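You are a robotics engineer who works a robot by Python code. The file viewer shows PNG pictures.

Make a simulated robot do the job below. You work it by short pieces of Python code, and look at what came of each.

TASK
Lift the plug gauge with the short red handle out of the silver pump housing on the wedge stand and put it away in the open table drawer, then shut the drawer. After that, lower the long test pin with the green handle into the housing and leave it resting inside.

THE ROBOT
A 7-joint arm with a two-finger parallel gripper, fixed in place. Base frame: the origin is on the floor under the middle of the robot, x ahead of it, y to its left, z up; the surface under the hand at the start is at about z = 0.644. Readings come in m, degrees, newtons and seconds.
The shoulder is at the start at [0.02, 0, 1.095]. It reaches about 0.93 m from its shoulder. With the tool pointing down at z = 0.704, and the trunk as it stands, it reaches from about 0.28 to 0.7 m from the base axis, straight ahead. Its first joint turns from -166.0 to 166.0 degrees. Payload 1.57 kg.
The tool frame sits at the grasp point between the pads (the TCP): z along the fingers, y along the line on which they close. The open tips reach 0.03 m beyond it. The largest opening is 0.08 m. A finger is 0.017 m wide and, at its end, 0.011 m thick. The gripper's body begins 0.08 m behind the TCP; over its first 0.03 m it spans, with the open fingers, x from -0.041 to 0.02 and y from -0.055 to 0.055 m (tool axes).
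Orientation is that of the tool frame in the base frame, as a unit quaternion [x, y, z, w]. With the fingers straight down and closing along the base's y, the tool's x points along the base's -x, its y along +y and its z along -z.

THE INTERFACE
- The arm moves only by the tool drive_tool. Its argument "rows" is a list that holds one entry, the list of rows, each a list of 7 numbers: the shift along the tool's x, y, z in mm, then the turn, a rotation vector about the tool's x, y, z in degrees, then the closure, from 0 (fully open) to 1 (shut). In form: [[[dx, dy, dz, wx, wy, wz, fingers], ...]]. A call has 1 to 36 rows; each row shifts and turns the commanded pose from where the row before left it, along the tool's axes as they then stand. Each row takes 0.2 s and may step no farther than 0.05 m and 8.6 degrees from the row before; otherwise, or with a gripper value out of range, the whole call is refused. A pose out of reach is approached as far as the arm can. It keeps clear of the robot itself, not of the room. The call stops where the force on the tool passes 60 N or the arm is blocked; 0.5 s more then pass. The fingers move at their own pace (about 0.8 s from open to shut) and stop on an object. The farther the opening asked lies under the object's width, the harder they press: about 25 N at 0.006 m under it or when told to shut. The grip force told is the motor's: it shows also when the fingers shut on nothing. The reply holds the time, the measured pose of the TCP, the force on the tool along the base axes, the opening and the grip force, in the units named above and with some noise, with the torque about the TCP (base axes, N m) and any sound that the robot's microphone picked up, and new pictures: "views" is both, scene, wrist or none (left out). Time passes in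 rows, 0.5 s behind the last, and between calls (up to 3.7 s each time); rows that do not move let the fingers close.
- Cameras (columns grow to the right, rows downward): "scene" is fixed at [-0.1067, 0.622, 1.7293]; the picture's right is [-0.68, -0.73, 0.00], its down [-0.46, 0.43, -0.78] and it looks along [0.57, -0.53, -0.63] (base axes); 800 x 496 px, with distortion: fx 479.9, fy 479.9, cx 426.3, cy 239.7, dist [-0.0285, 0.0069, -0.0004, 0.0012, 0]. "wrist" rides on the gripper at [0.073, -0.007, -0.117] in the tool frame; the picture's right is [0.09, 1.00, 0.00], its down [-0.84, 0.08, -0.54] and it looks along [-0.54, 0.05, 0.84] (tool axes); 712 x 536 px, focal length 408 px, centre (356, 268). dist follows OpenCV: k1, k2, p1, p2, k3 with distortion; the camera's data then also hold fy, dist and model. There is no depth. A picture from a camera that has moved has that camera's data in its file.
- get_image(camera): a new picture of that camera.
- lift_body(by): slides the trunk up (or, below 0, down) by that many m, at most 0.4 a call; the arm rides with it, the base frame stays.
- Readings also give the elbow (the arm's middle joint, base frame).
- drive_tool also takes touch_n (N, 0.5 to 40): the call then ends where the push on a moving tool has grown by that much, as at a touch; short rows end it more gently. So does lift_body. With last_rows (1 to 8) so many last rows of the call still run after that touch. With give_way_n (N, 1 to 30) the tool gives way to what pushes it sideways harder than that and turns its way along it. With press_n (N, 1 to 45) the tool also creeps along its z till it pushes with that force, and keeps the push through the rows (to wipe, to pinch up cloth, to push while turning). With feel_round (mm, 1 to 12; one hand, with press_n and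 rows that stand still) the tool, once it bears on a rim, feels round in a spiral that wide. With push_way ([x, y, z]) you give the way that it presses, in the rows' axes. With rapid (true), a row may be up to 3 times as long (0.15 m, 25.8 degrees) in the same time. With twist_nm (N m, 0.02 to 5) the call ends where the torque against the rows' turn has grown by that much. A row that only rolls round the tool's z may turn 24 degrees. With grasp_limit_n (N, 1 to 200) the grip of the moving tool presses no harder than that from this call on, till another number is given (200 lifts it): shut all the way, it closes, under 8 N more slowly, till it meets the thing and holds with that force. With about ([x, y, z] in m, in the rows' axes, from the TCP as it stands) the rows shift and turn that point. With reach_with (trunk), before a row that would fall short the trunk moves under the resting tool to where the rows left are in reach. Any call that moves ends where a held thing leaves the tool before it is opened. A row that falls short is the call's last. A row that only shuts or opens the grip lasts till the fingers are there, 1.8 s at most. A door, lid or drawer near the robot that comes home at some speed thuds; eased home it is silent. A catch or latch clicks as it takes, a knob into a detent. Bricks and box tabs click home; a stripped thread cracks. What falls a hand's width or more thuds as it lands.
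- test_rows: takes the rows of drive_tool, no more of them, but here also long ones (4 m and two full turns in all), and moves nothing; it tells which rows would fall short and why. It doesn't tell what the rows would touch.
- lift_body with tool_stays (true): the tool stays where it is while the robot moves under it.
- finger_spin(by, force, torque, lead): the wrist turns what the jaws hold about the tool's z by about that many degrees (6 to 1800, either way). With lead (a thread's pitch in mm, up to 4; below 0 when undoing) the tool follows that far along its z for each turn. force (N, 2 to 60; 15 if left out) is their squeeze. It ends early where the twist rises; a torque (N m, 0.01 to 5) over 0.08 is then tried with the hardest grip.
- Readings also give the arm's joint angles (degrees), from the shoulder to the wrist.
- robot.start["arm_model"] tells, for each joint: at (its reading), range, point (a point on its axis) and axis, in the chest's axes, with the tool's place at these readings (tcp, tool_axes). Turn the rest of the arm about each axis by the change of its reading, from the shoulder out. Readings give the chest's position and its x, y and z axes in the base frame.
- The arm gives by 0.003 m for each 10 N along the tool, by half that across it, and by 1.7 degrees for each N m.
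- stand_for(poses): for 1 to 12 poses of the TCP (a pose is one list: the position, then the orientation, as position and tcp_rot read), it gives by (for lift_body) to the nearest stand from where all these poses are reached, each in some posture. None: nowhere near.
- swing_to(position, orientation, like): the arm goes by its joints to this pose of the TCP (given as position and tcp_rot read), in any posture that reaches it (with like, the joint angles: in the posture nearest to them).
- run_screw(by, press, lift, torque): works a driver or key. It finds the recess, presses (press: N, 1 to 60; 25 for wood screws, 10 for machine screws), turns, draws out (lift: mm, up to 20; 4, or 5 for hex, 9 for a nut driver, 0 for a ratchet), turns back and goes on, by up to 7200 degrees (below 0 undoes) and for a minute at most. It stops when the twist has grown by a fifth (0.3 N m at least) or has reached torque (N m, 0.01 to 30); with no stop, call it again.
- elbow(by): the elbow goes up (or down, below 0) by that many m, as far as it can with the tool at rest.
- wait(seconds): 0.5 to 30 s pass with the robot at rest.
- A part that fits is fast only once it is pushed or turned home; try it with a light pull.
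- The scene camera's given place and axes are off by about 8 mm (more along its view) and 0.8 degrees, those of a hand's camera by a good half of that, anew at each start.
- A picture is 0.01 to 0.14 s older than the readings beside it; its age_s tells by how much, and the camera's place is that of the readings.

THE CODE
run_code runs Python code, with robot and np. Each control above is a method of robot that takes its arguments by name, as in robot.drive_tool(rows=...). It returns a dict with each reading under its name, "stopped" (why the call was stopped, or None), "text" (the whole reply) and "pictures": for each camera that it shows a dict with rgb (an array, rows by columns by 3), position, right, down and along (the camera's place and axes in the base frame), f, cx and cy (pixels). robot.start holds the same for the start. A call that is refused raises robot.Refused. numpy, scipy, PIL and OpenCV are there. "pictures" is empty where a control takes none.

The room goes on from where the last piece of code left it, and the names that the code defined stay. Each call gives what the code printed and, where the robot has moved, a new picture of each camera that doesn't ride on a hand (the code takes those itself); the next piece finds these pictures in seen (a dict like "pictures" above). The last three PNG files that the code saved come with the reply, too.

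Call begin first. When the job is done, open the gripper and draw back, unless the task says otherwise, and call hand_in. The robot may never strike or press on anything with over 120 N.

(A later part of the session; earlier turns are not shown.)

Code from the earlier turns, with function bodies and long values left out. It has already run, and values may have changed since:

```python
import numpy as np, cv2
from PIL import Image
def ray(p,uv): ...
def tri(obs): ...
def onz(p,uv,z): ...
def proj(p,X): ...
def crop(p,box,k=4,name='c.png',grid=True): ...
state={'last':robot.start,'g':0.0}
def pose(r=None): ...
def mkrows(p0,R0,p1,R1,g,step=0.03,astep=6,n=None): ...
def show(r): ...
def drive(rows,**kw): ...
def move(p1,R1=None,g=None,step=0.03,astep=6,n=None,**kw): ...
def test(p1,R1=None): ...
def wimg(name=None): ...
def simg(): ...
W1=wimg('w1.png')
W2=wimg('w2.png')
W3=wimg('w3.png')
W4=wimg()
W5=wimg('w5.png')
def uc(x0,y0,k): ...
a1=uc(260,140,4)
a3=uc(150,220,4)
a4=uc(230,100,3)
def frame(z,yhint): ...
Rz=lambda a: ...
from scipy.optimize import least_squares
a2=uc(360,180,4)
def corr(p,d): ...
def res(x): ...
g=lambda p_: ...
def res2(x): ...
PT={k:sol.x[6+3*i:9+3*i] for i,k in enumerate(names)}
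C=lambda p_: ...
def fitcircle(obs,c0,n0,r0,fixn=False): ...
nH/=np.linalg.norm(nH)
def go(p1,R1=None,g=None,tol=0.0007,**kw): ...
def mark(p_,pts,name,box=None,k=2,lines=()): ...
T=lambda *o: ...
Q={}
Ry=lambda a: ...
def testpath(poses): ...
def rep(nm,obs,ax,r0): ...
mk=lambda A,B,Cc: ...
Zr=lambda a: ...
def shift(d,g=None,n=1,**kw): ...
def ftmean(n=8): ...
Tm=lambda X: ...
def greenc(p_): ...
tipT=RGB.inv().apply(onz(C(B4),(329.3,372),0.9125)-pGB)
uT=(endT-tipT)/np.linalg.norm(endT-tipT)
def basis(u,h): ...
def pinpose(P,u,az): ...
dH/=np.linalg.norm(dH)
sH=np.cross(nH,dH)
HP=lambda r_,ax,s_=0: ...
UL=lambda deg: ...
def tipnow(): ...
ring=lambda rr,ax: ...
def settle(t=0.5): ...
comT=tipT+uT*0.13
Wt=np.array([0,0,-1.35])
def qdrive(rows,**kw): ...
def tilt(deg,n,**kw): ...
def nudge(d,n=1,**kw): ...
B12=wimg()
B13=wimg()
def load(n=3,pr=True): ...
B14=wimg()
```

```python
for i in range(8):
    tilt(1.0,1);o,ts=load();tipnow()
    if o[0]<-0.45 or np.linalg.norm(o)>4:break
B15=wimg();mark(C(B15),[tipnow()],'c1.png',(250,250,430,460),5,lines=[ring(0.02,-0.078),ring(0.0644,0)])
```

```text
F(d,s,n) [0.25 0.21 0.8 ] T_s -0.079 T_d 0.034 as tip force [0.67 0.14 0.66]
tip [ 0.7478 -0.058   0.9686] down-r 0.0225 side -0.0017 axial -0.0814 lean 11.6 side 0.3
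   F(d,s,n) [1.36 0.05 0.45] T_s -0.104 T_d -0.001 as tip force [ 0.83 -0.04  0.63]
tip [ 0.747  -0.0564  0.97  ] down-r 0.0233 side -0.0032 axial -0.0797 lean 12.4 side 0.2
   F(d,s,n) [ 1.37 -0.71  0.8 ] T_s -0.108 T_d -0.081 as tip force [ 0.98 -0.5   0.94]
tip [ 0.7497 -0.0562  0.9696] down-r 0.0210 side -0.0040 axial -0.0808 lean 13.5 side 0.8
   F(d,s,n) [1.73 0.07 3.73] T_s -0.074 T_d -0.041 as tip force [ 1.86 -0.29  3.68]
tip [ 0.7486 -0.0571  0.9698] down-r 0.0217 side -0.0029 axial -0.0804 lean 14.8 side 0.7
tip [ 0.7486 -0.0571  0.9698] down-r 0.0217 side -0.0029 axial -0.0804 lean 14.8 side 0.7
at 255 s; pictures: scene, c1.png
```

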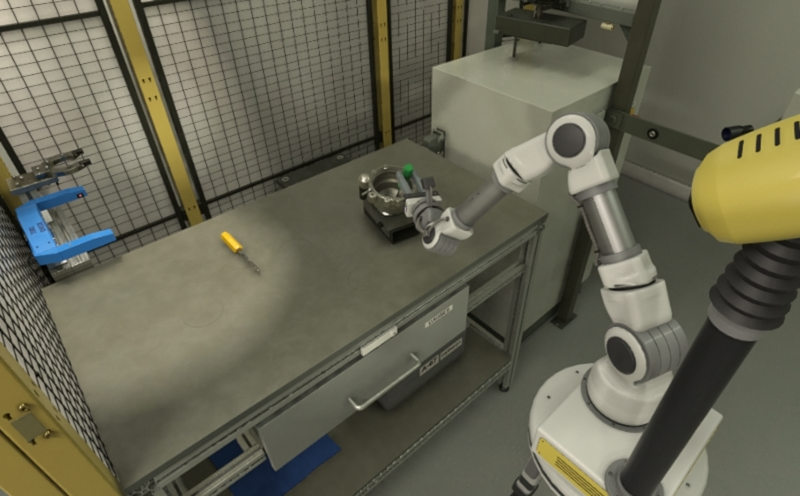

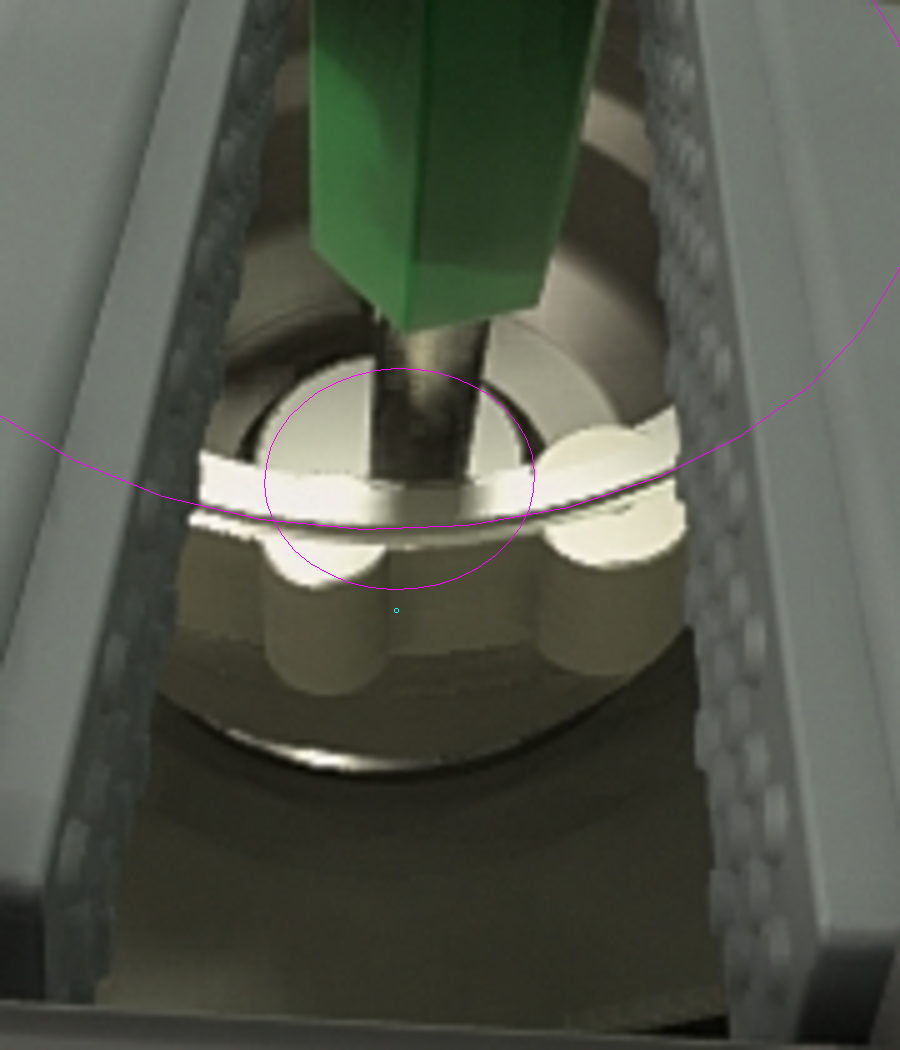

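```python
p0,R0=pose();u=R0.apply(uT)
nudge(u*0.0008,1);o,ts=load();tipnow()
for i in range(4):
    tilt(0.8,1);o,ts=load();tipnow()
    if o[2]>2.8:
        nudge(u*0.0007,1);o,ts=load();tipnow()
    if ts>0.06:break
B16=wimg();mark(C(B16),[tipnow()],'c1.png',(250,250,430,460),5,lines=[ring(0.02,-0.078),ring(0.0644,0)])
```

```text
F(d,s,n) [ 1.38 -0.66  2.75] T_s -0.044 T_d -0.089 as tip force [ 1.33 -0.57  2.77]
tip [ 0.7487 -0.0573  0.9699] down-r 0.0215 side -0.0027 axial -0.0803 lean 14.8 side 0.7
   F(d,s,n) [ 0.51  0.06 -0.58] T_s -0.002 T_d 0.000 as tip force [-0.12  0.01 -0.33]
tip [ 0.7488 -0.0575  0.9698] down-r 0.0214 side -0.0025 axial -0.0805 lean 15.5 side 0.7
   F(d,s,n) [-0.09  0.06 -0.28] T_s 0.005 T_d 0.019 as tip force [-0.14  0.13 -0.26]
tip [ 0.747  -0.0568  0.9693] down-r 0.0234 side -0.0028 axial -0.0805 lean 16.0 side 0.3
   F(d,s,n) [-0.33 -0.07  0.28] T_s -0.010 T_d -0.012 as tip force [ 0.1  -0.1   0.09]
tip [ 0.748  -0.0576  0.9699] down-r 0.0221 side -0.0022 axial -0.0801 lean 16.9 side 0.2
   F(d,s,n) [-0.37  0.29  0.03] T_s 0.004 T_d 0.014 as tip force [-0.07  0.03 -0.1 ]
tip [ 0.7484 -0.0572  0.9701] down-r 0.0218 side -0.0027 axial -0.0801 lean 17.6 side 0.5
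tip [ 0.7484 -0.0572  0.9701] down-r 0.0218 side -0.0027 axial -0.0801 lean 17.6 side 0.5
at 265 s; pictures: scene, c1.png
```

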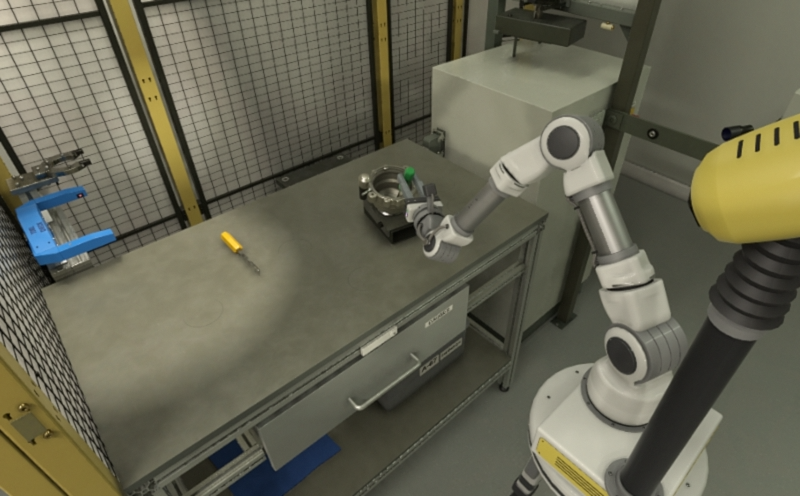

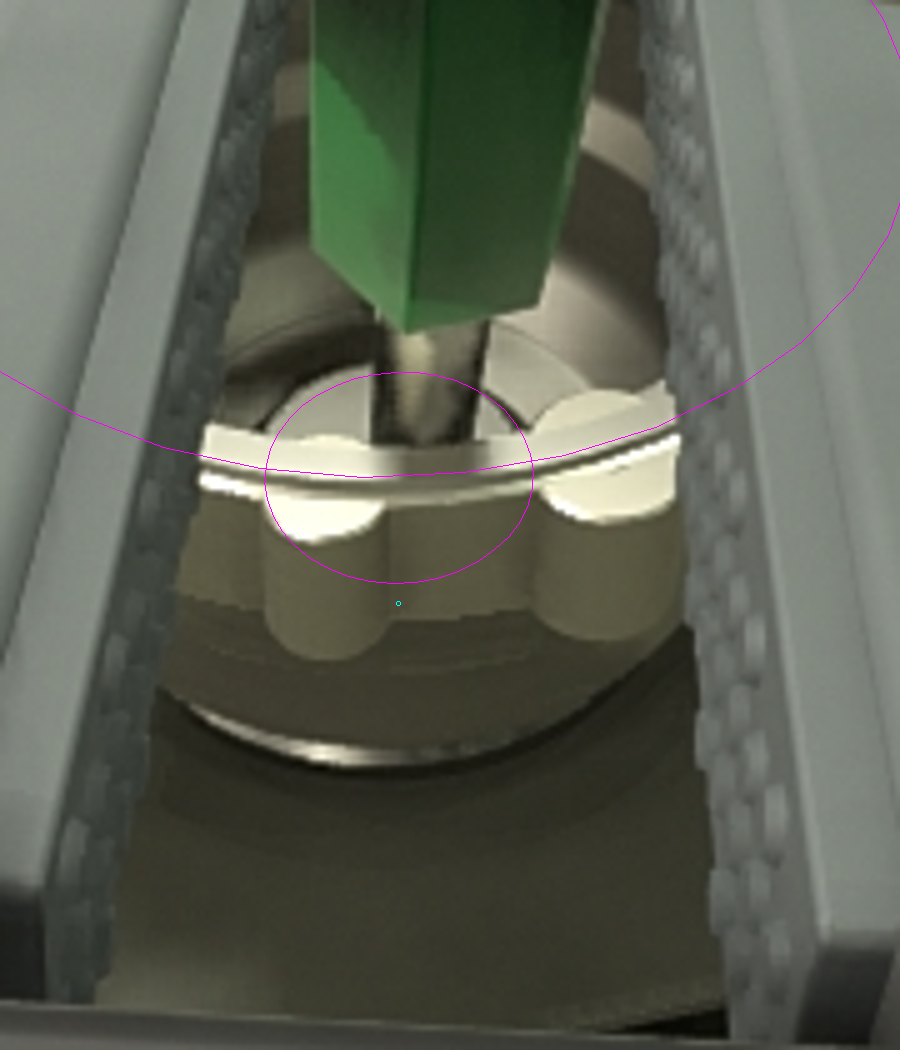

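```python
for i in range(6):
    nudge(dH*0.001,1);o,ts=load();tipnow()
    if ts>0.05:break
B17=wimg();mark(C(B17),[tipnow()],'c1.png',(250,250,430,460),5,lines=[ring(0.02,-0.078),ring(0.0644,0)])
```

```text
F(d,s,n) [ 0.7  -0.2   0.67] T_s 0.035 T_d 0.003 as tip force [ 0.19 -0.01  0.9 ]
tip [ 0.7481 -0.0556  0.9699] down-r 0.0225 side -0.0041 axial -0.0800 lean 17.7 side 0.5
   F(d,s,n) [0.04 0.27 0.85] T_s 0.071 T_d 0.013 as tip force [-0.04  0.05  0.88]
tip [ 0.7468 -0.0569  0.9702] down-r 0.0234 side -0.0026 axial -0.0795 lean 17.7 side 0.5
tip [ 0.7468 -0.0569  0.9702] down-r 0.0234 side -0.0026 axial -0.0795 lean 17.7 side 0.5
at 269 s; pictures: scene, c1.png
```

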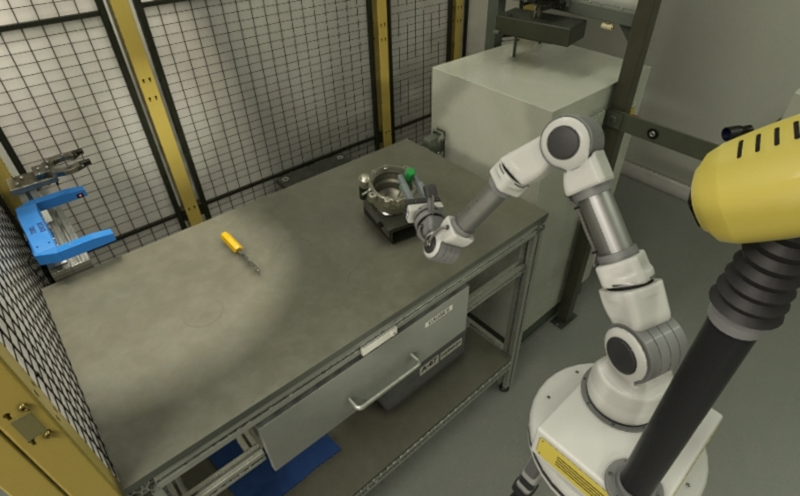

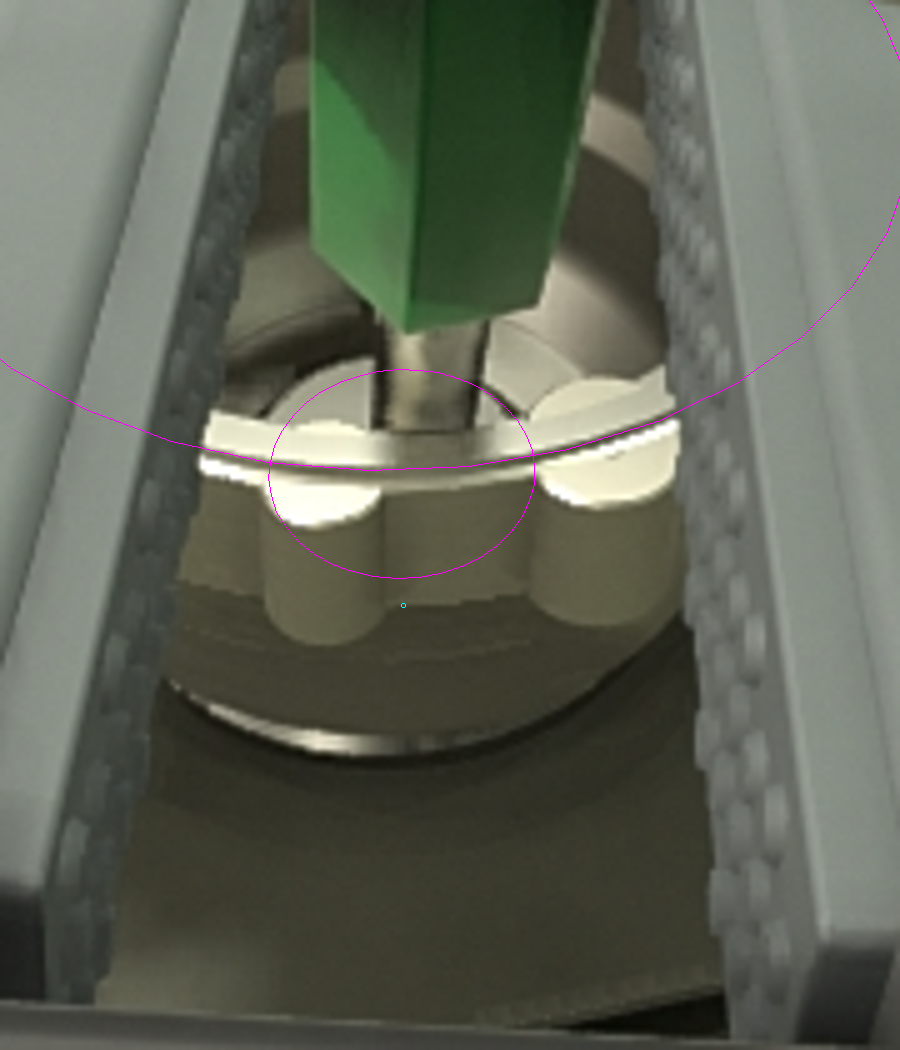

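```python
for i in range(4):
    nudge(dH*0.001,1);o,ts=load(4);tipnow()
    if ts>0.11 or o[0]<-0.6:break
B18=wimg();mark(C(B18),[tipnow()],'c1.png',(250,250,430,460),5,lines=[ring(0.02,-0.078),ring(0.0644,0)])
```

```text
F(d,s,n) [-2.07 -0.23  1.33] T_s 0.190 T_d -0.007 as tip force [-0.82 -0.06  0.77]
tip [ 0.7472 -0.0574  0.9706] down-r 0.0228 side -0.0022 axial -0.0793 lean 17.9 side 0.4
tip [ 0.7472 -0.0574  0.9706] down-r 0.0228 side -0.0022 axial -0.0793 lean 17.9 side 0.4
at 272 s; pictures: scene, c1.png
```

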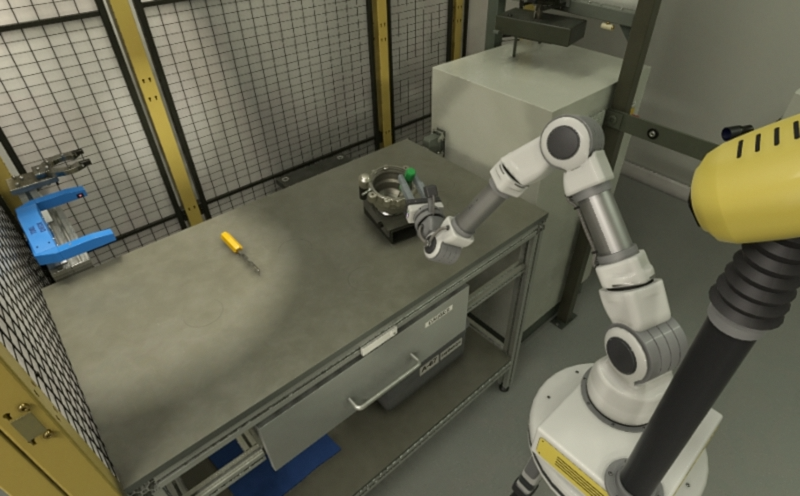

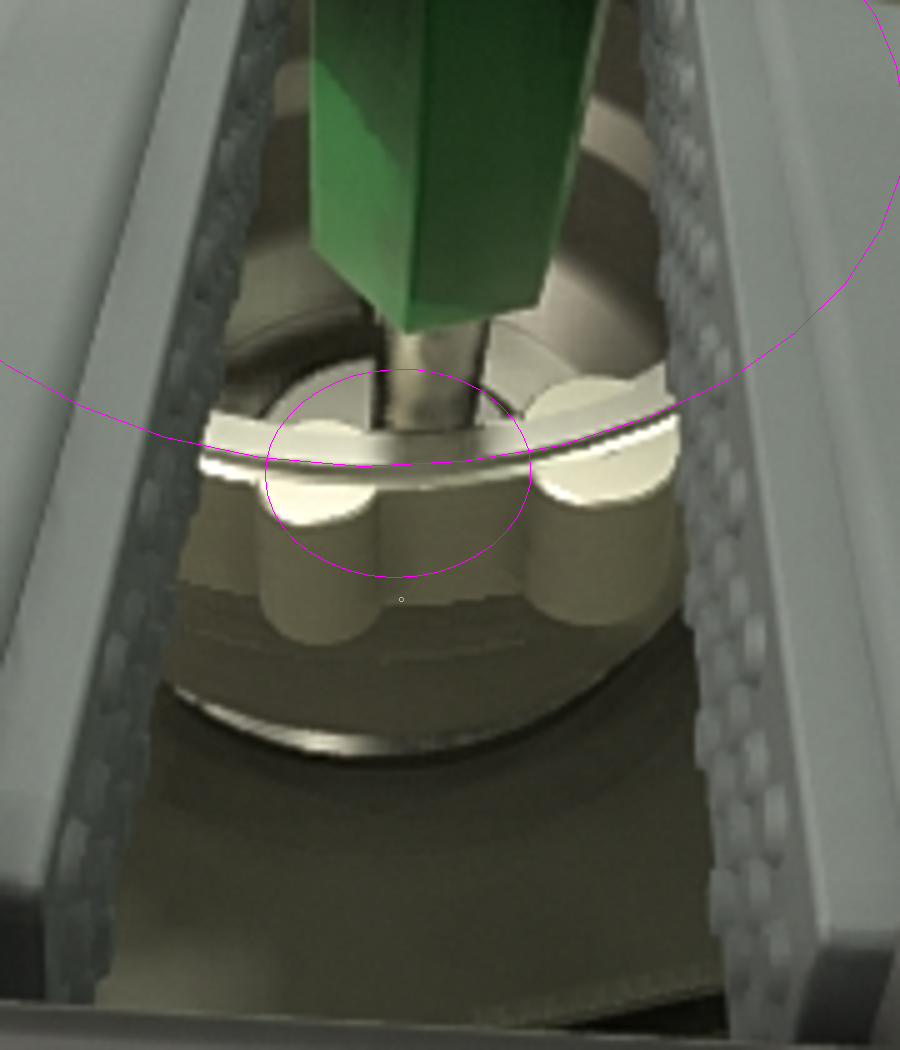

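```python
nudge(-dH*0.0004,1);o,ts=load();tipnow()
r=drive([[0]*6+[0.62]]*3)
E1=wimg()
r=settle(3.0)
E2=wimg()
print(greenc(B18),greenc(E1),greenc(E2))
crop(E1,(240,100,450,460),3,'c1.png');crop(E2,(240,100,450,460),3,'c2.png')
```

```text
F(d,s,n) [-1.74  1.04  0.49] T_s 0.207 T_d 0.067 as tip force [-1.17  0.4   0.22]
tip [ 0.7472 -0.0573  0.9706] down-r 0.0228 side -0.0023 axial -0.0793 lean 17.9 side 0.4
t 274.4 pos [ 0.6399 -0.0252  1.1115] q [ 0.646 -0.172  0.734  0.119] F [-0.8, 0.7, 0.5] T [0.01, -0.04, -0.02] w 0.0301 gf 0.1 stop None
   ['mean force: [0.16, -0.42, 0.08]']
   settled F ['mean force: [-0.39, 0.06, -0.02]'] [0.06, 0.01, 0.01]
code39:5: RuntimeWarning: Mean of empty slice.
  im=p_['rgb'].astype(int);m=(im[...,1]>im[...,0]*1.3+5)&(im[...,1]>im[...,2]*1.2);ys,xs=np.nonzero(m);return xs.mean(),ys.mean(),len(xs)
numpy/_core/_methods.py:144: RuntimeWarning: invalid value encountered in scalar divide
  ret = ret.dtype.type(ret / rcount)
(np.float64(344.9079411764706), np.float64(213.39803921568628), 10200) (np.float64(nan), np.float64(nan), 0) (np.float64(nan), np.float64(nan), 0)
at 277 s; pictures: scene, c1.png, c2.png
```

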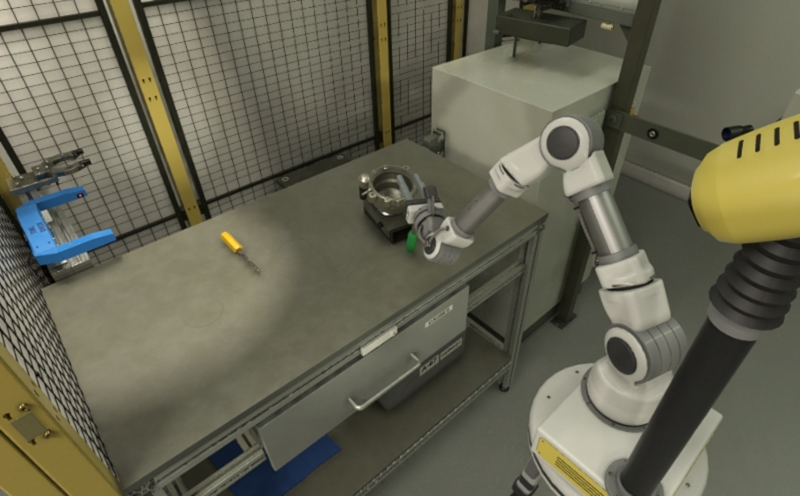

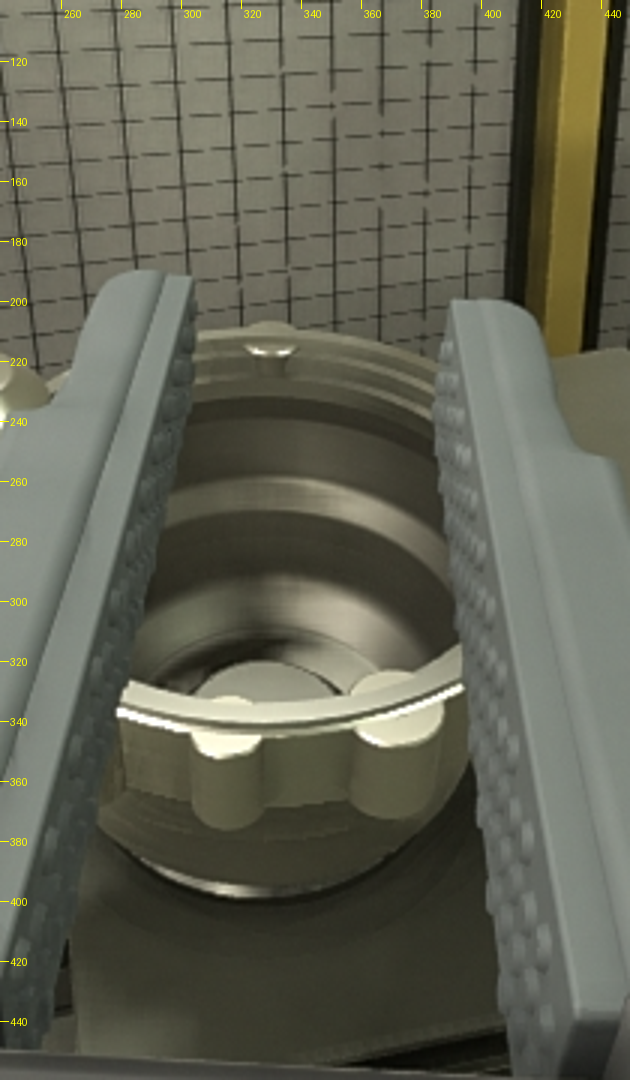

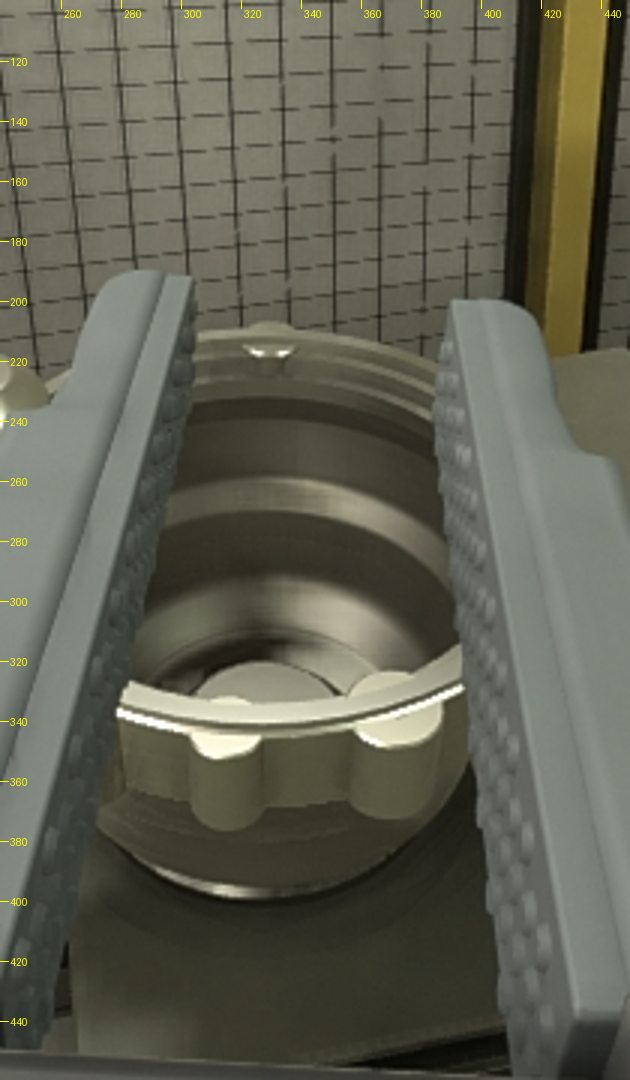

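```python
S5=simg();crop(S5,(350,150,490,290),7,'c1.png')
Image.fromarray(E2['rgb']).save('e2.png')
F,Tq=ftmean(6);print(F,Tq)
```

```text
[-0.4167  0.3    -0.0667] [ 0.0083  0.0083 -0.0083]
at 280 s; pictures: scene, c1.png, e2.png
```

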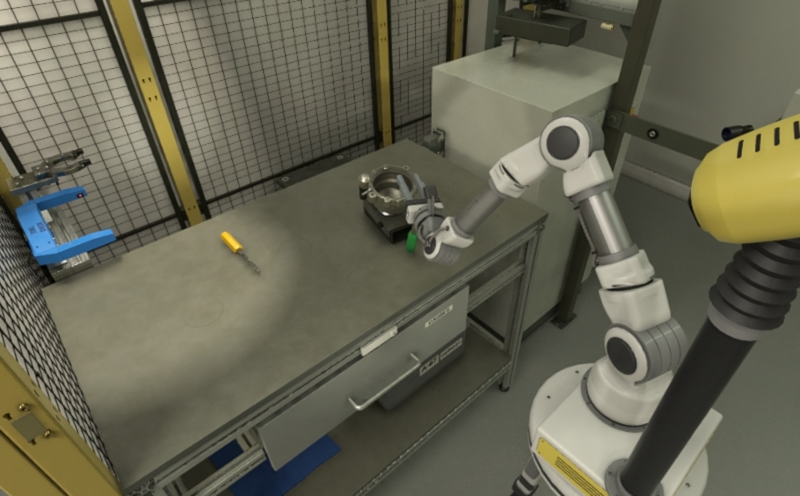

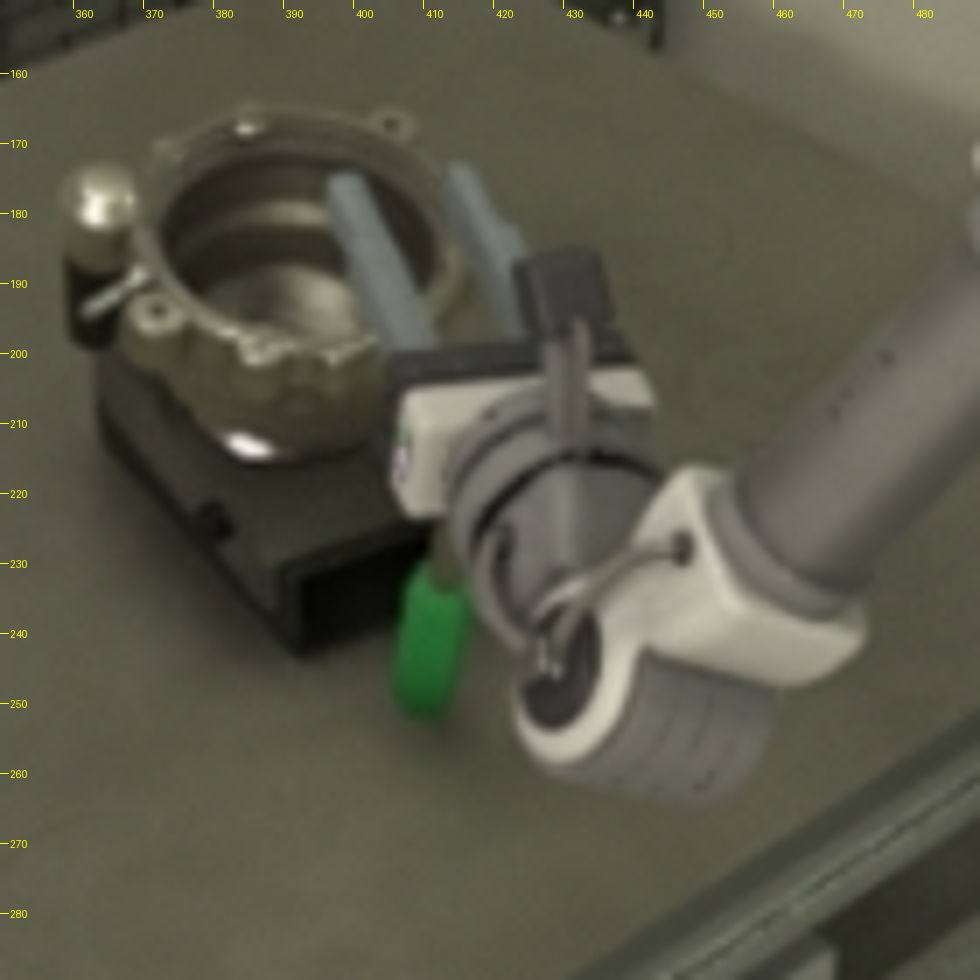

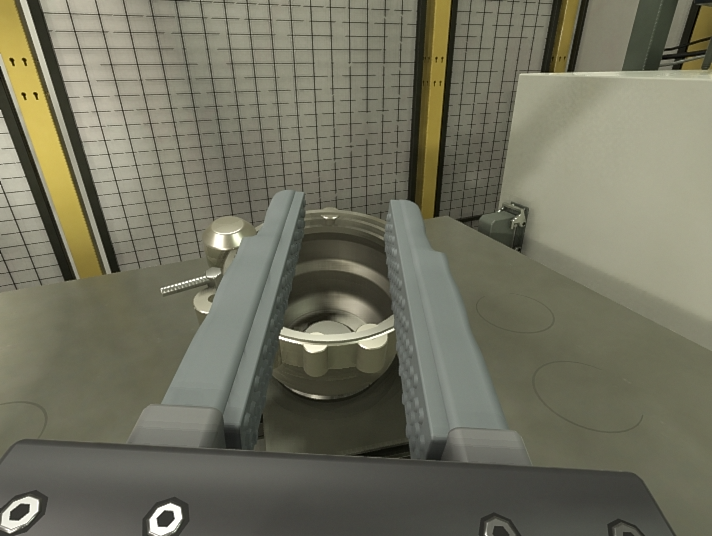

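```python
p0,R0=pose()
s5=uc(350,150,7)
print('palm',p0+R0.apply([0,0,-0.08]),'tool axes',R0.as_matrix().T)
SP=[(PT['lugL'],s5(391,124)),(PT['lugR'],s5(157,311)),(PT['knob'],s5(99,190)),
 (np.array([0.6801,0.2191,0.9125]),(325,283)),(np.array([0.879,0.2213,0.9125]),(283.5,244.5)),
 (np.array([0.5908,0.1553,0.9125]),(370.5,289)),(np.array([0.5377,0.3477,0.9125]),(314.5,344.5)),
 (p0+R0.apply([0,-0.0205,0.03]),s5(345,180)),(p0+R0.apply([0,0.0205,0.03]),s5(458,167)),
 (np.array([0.404,0.2993,0.747]),(374.5,414.5)),(np.array([0.7203,-0.0531,1.0732]),(396.5,179.5)),(Q['handleR'],(413,469)),(Q['handleL'],(475,413))]
so=least_squares(lambda d:np.concatenate([proj(corr(S5,d),X)-uv for X,uv in SP]+[d[:3]/0.01,d[3:]/0.014]),np.zeros(6),loss='soft_l1')
DS=so.x;print(DS[:3]*1000,np.degrees(DS[3:]),so.fun[:-6].round(1))
CS=lambda p_:corr(p_,DS)
ims=[simg()['rgb'].astype(float) for i in range(8)]
Sm=dict(S5);Sm['rgb']=np.clip(np.mean(ims,0)*1.7,0,255).astype(np.uint8)
crop(Sm,(385,195,445,265),14,'c1.png')
print(onz(CS(S5),s5(424,697),0.905))
```

```text
palm [0.5674 0.0074 1.1031] tool axes [[-0.1369 -0.0473  0.9895]
 [-0.3995 -0.9114 -0.0989]
 [ 0.9064 -0.4088  0.1059]]
[ 0.085  -3.0104 -0.2053] [ 0.2349  0.361  -0.2822] [-0.  -0.   0.9 -0.6  1.9 -1.2  0.2 -0.7 -0.4  0.1 -2.3 -0.1 -2.4  0.1
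 -0.6  1.7 -0.9  2.2 -1.1  0.2  1.   0.5  3.5 -0.3  1.8 -0.5]
[ 0.6417 -0.0243  0.905 ]
at 280 s; pictures: c1.png
```

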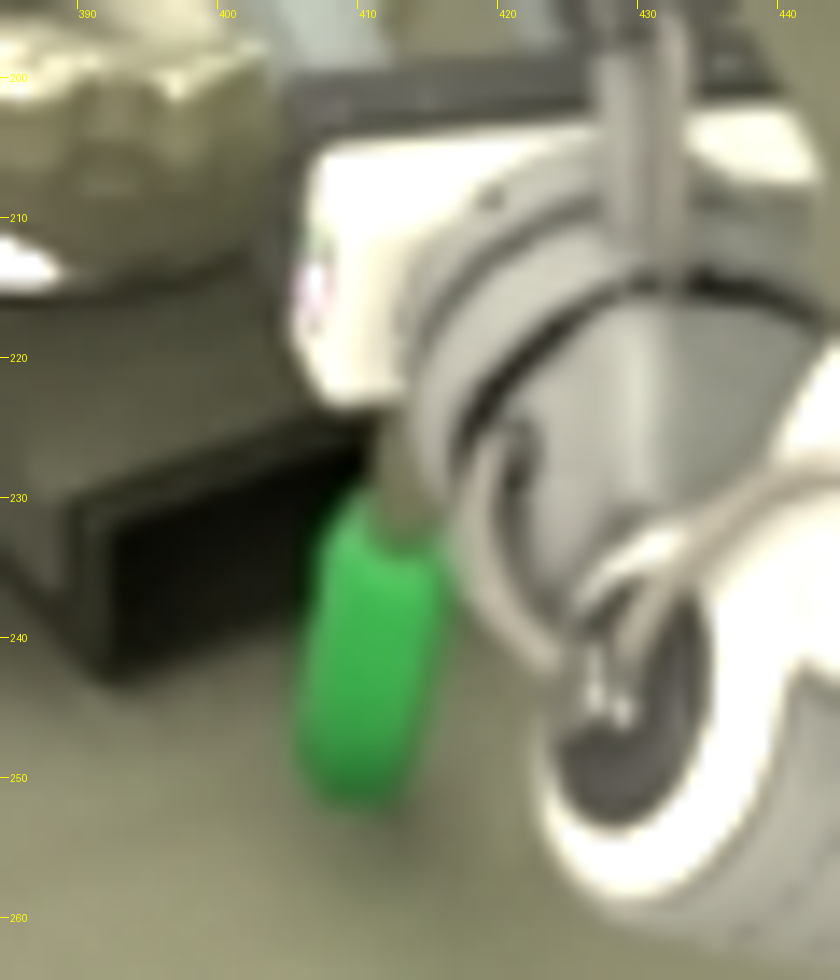

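```python
s6=uc(385,195,14);cs=CS(S5)
for bz,bp in ((0.905,(352,752)),(0.905,(350,760))):
  base=onz(cs,s6(*bp),bz)
  for jp in ((402,532),(405,525),(400,540)):
    o,d=ray(cs,s6(*jp));b_=d@(o-base);disc=b_*b_-((o-base)@(o-base)-0.089**2)
    X=o+d*(-b_-np.sqrt(disc));u=(X-base)/0.089;tp=base+u*0.2
    print(base,u,'lean %.1f az %.1f'%(np.degrees(np.arccos(u[2])),np.degrees(np.arctan2(u[1],u[0]))),'tip',tp,'in tool',R0.inv().apply(tp-p0),'base in tool',R0.inv().apply(base-p0))
# wedge front corners
for nm,o in {'w_bl':[(W1,a1(305,38)),(W4,a4(402,95)),(W2,a2(268,52)),(W5,(381,157))],'w_br':[(W1,a1(620,125)),(W4,a4(690,177)),(W2,a2(592,140)),(W5,(479,181)),(W3,(326,203))],'w_tr':[(W1,a1(662,213)),(W4,a4(751,260)),(W2,a2(683,260)),(W3,a3(720,45))]}.items():
    Q[nm],e=T(*o);print(nm,Q[nm],e)
```

```text
[ 0.6452 -0.0258  0.905 ] [-0.3734  0.1773  0.9106] lean 24.4 az 154.6 tip [0.5705 0.0096 1.0871] in tool [-0.0164 -0.0017 -0.0798] base in tool [-0.2051  0.0188 -0.0169]
[ 0.6452 -0.0258  0.905 ] [-0.3659  0.1624  0.9164] lean 23.6 az 156.1 tip [0.572  0.0066 1.0883] in tool [-0.0153  0.0003 -0.0771] base in tool [-0.2051  0.0188 -0.0169]
[ 0.6452 -0.0258  0.905 ] [-0.3835  0.1918  0.9034] lean 25.4 az 153.4 tip [0.5685 0.0125 1.0857] in tool [-0.0177 -0.0034 -0.083 ] base in tool [-0.2051  0.0188 -0.0169]
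[ 0.6436 -0.024   0.905 ] [-0.3629  0.1623  0.9176] lean 23.4 az 155.9 tip [0.571  0.0085 1.0885] in tool [-0.015  -0.001  -0.0787] base in tool [-0.205   0.0177 -0.019 ]
[ 0.6436 -0.024   0.905 ] [-0.3552  0.1472  0.9231] lean 22.6 az 157.5 tip [0.5726 0.0055 1.0896] in tool [-0.014   0.001  -0.0759] base in tool [-0.205   0.0177 -0.019 ]
[ 0.6436 -0.024   0.905 ] [-0.3732  0.177   0.9107] lean 24.4 az 154.6 tip [0.569  0.0114 1.0871] in tool [-0.0162 -0.0027 -0.0819] base in tool [-0.205   0.0177 -0.019 ]
w_bl [ 0.678  -0.0924  0.9067] [0.3, 0.5, 1.4, 1.2]
w_br [ 0.694  -0.0076  0.9056] [0.8, 0.8, 2.5, 1.7, 1.1]
w_tr [ 0.7007 -0.0002  0.9497] [0.3, 0.3, 0.4, 0.6]
at 280 s; pictures: none, as the robot has not moved
```

```python
def nudge(d,n=1,g=None,**kw):
    p0,R0=pose();v=R0.inv().apply(d)*1000/n
    return qdrive([[*map(float,v),0,0,0,state['g'] if g is None else g]]*n,**kw)
p0,R0=pose();zt=R0.apply([0,0,1]);dn=np.array([0,0,-1.])-zt*(-zt[2]);dn/=np.linalg.norm(dn);print(dn)
r=drive([[0]*6+[0.55],[0]*6+[0.5]])
r=nudge(dn*0.012,12,touch_n=2);show(r);print(ftmean(3))
S6=simg();crop(S6,(370,170,470,280),8,'c1.png')
E3=wimg();crop(E3,(200,280,470,480),4,'c2.png')
```

```text
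[ 0.0965 -0.0435 -0.9944]
t 281.1 pos [ 0.6399 -0.0253  1.1115] q [ 0.646 -0.173  0.734  0.12 ] F [0.4, 0.5, 0.7] T [0.01, -0.01, 0.0] w 0.0404 gf 0.1 stop None
   ['mean force: [-0.27, -0.12, 0.03]']
t 283.8 pos [ 0.6421 -0.0257  1.0994] q [ 0.646 -0.173  0.734  0.12 ] F [0.4, -0.4, 0.1] T [0.0, 0.0, -0.03] w 0.0404 gf 0.1 stop None
(array([0.1667, 0.0333, 0.1667]), array([-0.0033,  0.    ,  0.0133]))
at 285 s; pictures: scene, c1.png, c2.png
```

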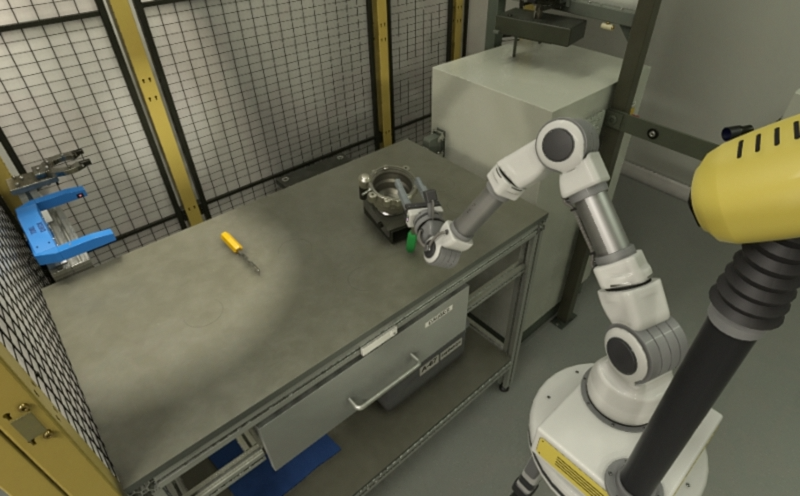

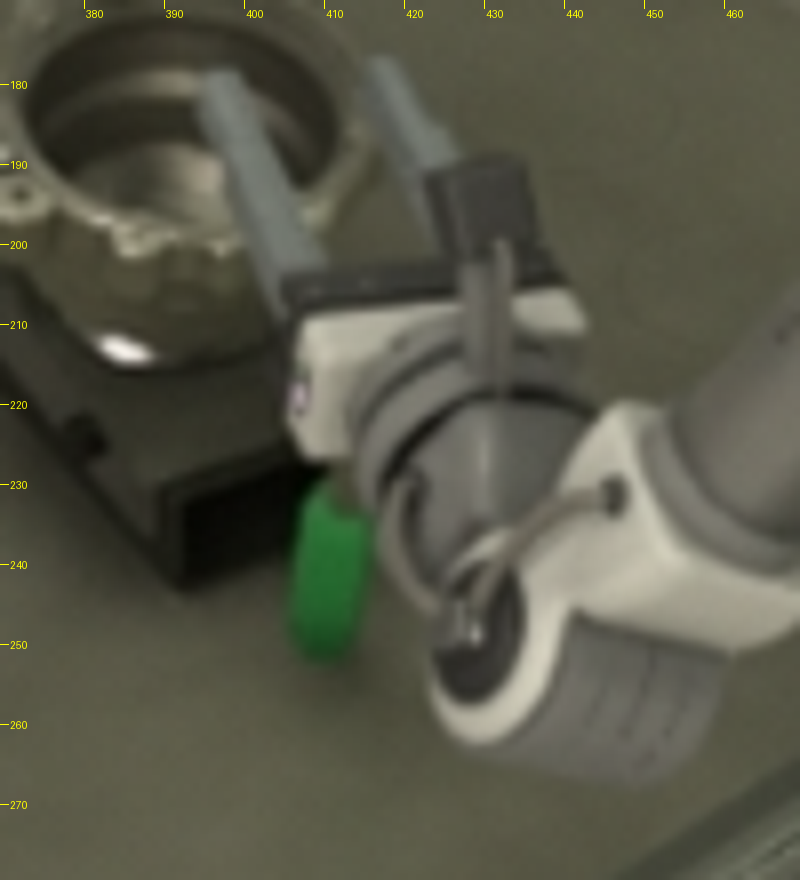

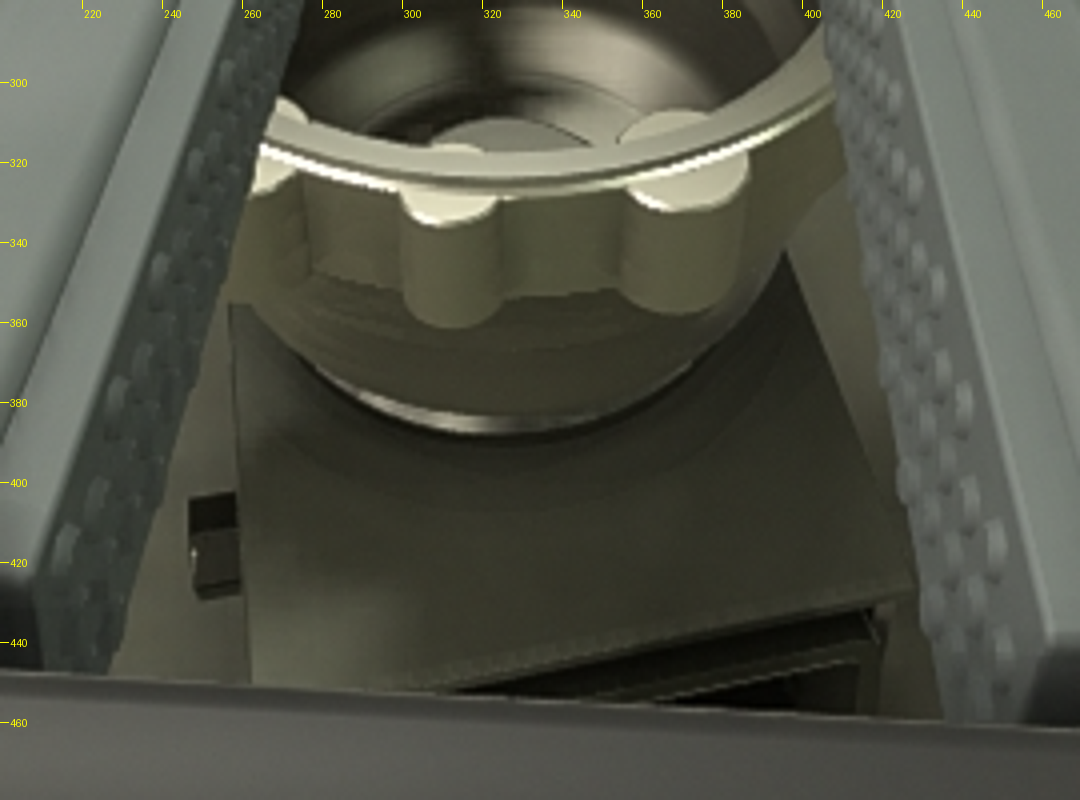

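```python
r=nudge(dn*0.013,13,touch_n=2);show(r);print(ftmean(3))
S6=simg();crop(S6,(370,170,470,280),8,'c1.png')
E3=wimg();crop(E3,(200,280,470,480),4,'c2.png')
```

```text
t 288.2 pos [ 0.6423 -0.028   1.0863] q [ 0.646 -0.172  0.734  0.12 ] F [-0.1, 0.5, 0.1] T [-0.01, -0.03, 0.01] w 0.0404 gf 0.1 stop None
(array([-0.4   ,  0.1333, -0.1667]), array([ 0.0067, -0.0133,  0.    ]))
at 290 s; pictures: scene, c1.png, c2.png
```

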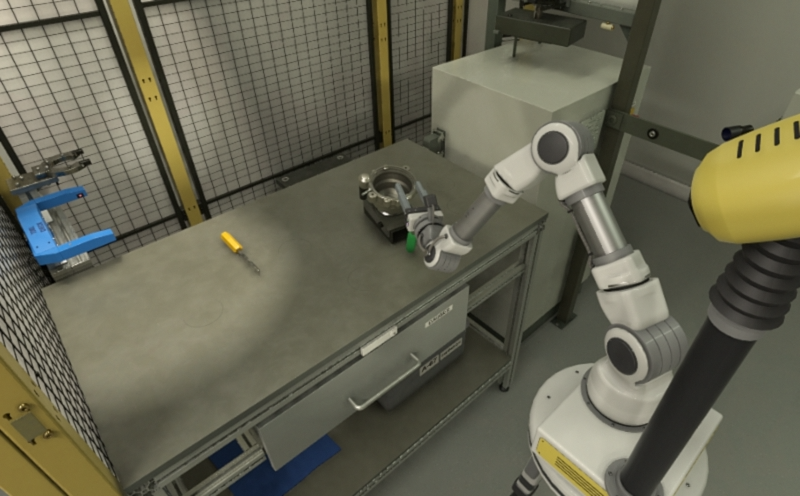

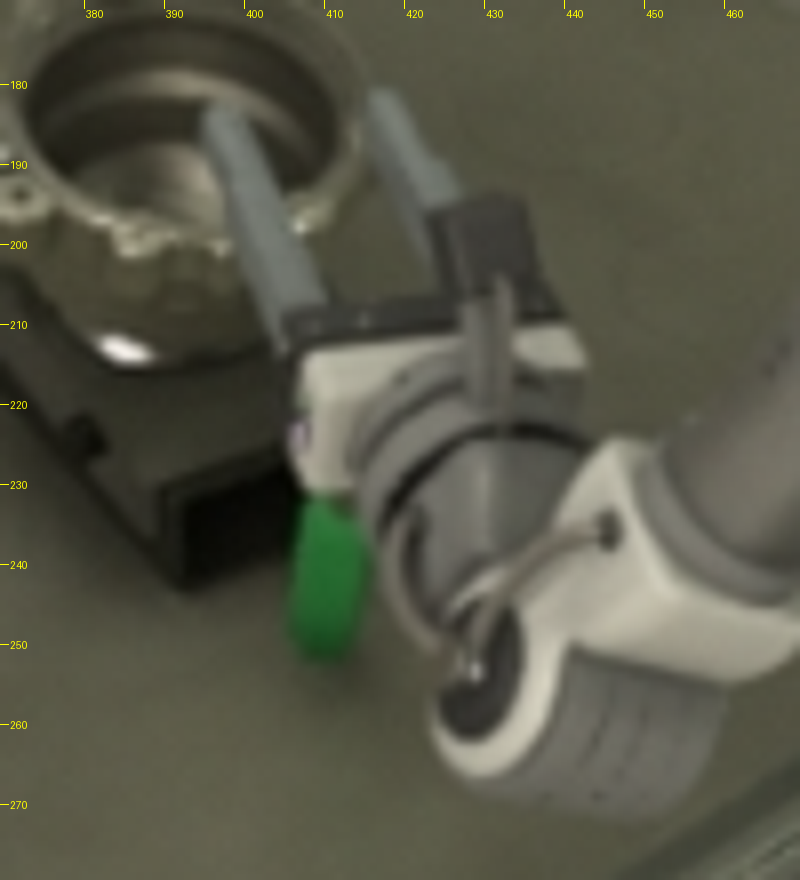

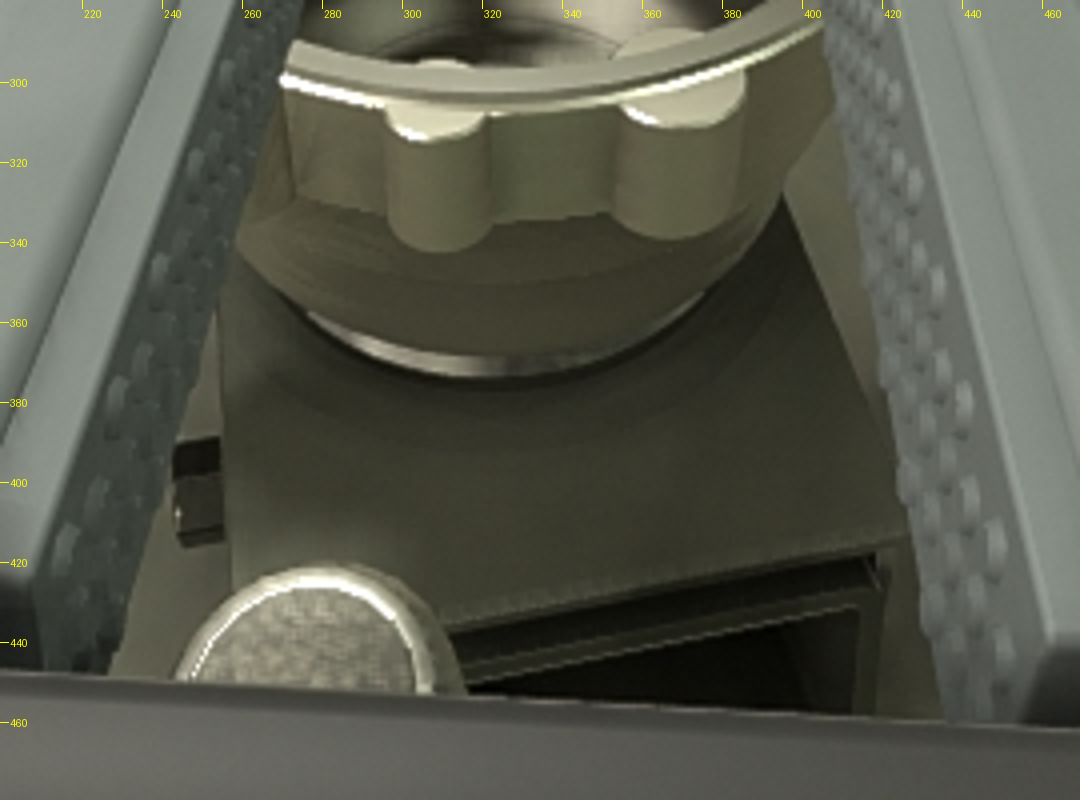

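```python
r=nudge(dn*0.008,8,touch_n=2);show(r)
E4=wimg();crop(E4,(200,280,470,480),4,'c1.png')
```

```text
t 291.9 pos [ 0.6425 -0.0271  1.0793] q [ 0.646 -0.173  0.733  0.121] F [0.7, 0.8, 0.4] T [0.0, 0.03, 0.02] w 0.0404 gf 0.0 stop None
at 292 s; pictures: scene, c1.png
```

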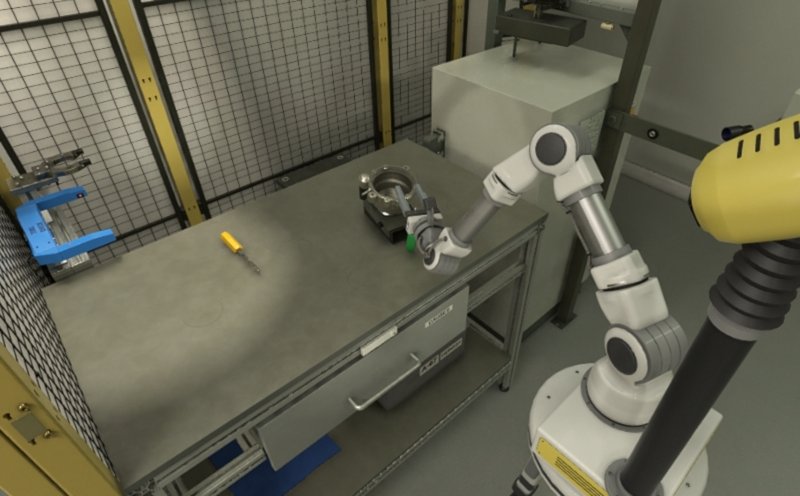

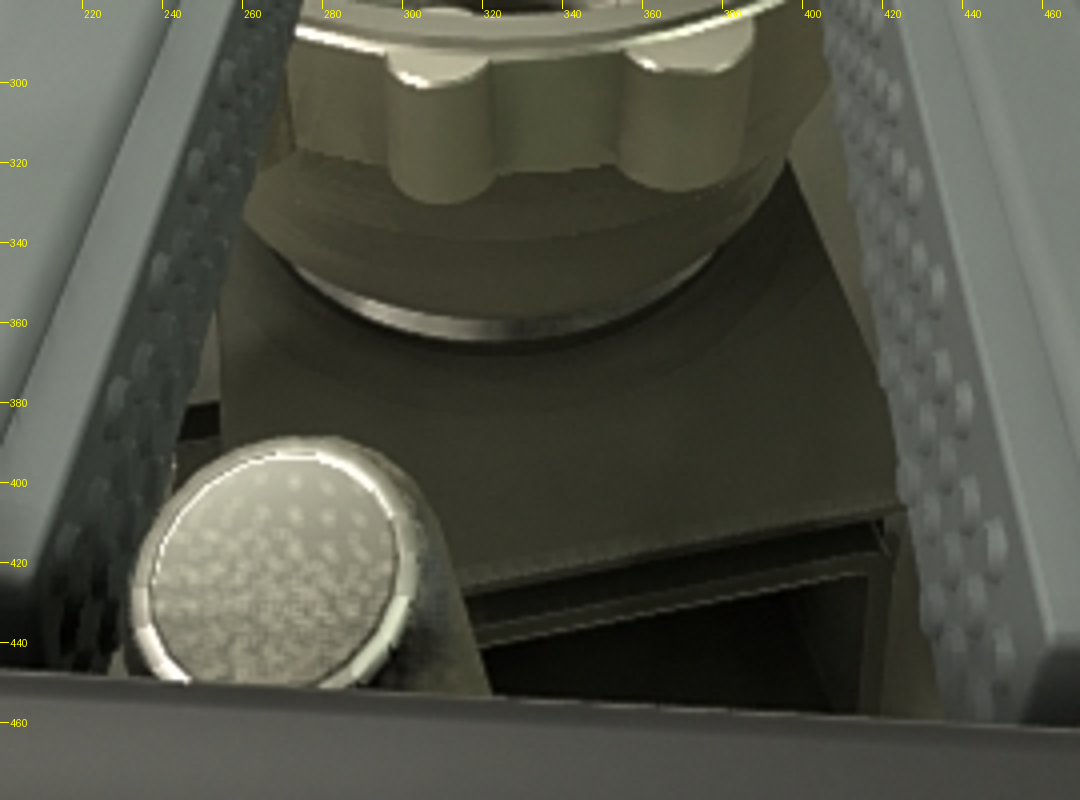

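```python
r=drive([[0]*6+[g_] for g_ in (0.55,0.6,0.65,0.7,0.75,0.8,0.85,1.0,1.0,1.0)])
E5=wimg();crop(E5,(200,280,470,480),4,'c1.png')
print(ftmean(3))
```

```text
t 294.2 pos [ 0.6423 -0.0268  1.0791] q [ 0.646 -0.172  0.734  0.121] F [-0.2, -0.3, 0.9] T [-0.01, 0.04, -0.01] w 0.0111 gf 25.2 stop None
   ['mean force: [-0.14, -0.06, 0.11]']
(array([ 0.4667, -0.1   , -0.4   ]), array([-0.0167, -0.01  , -0.0167]))
at 296 s; pictures: scene, c1.png
```

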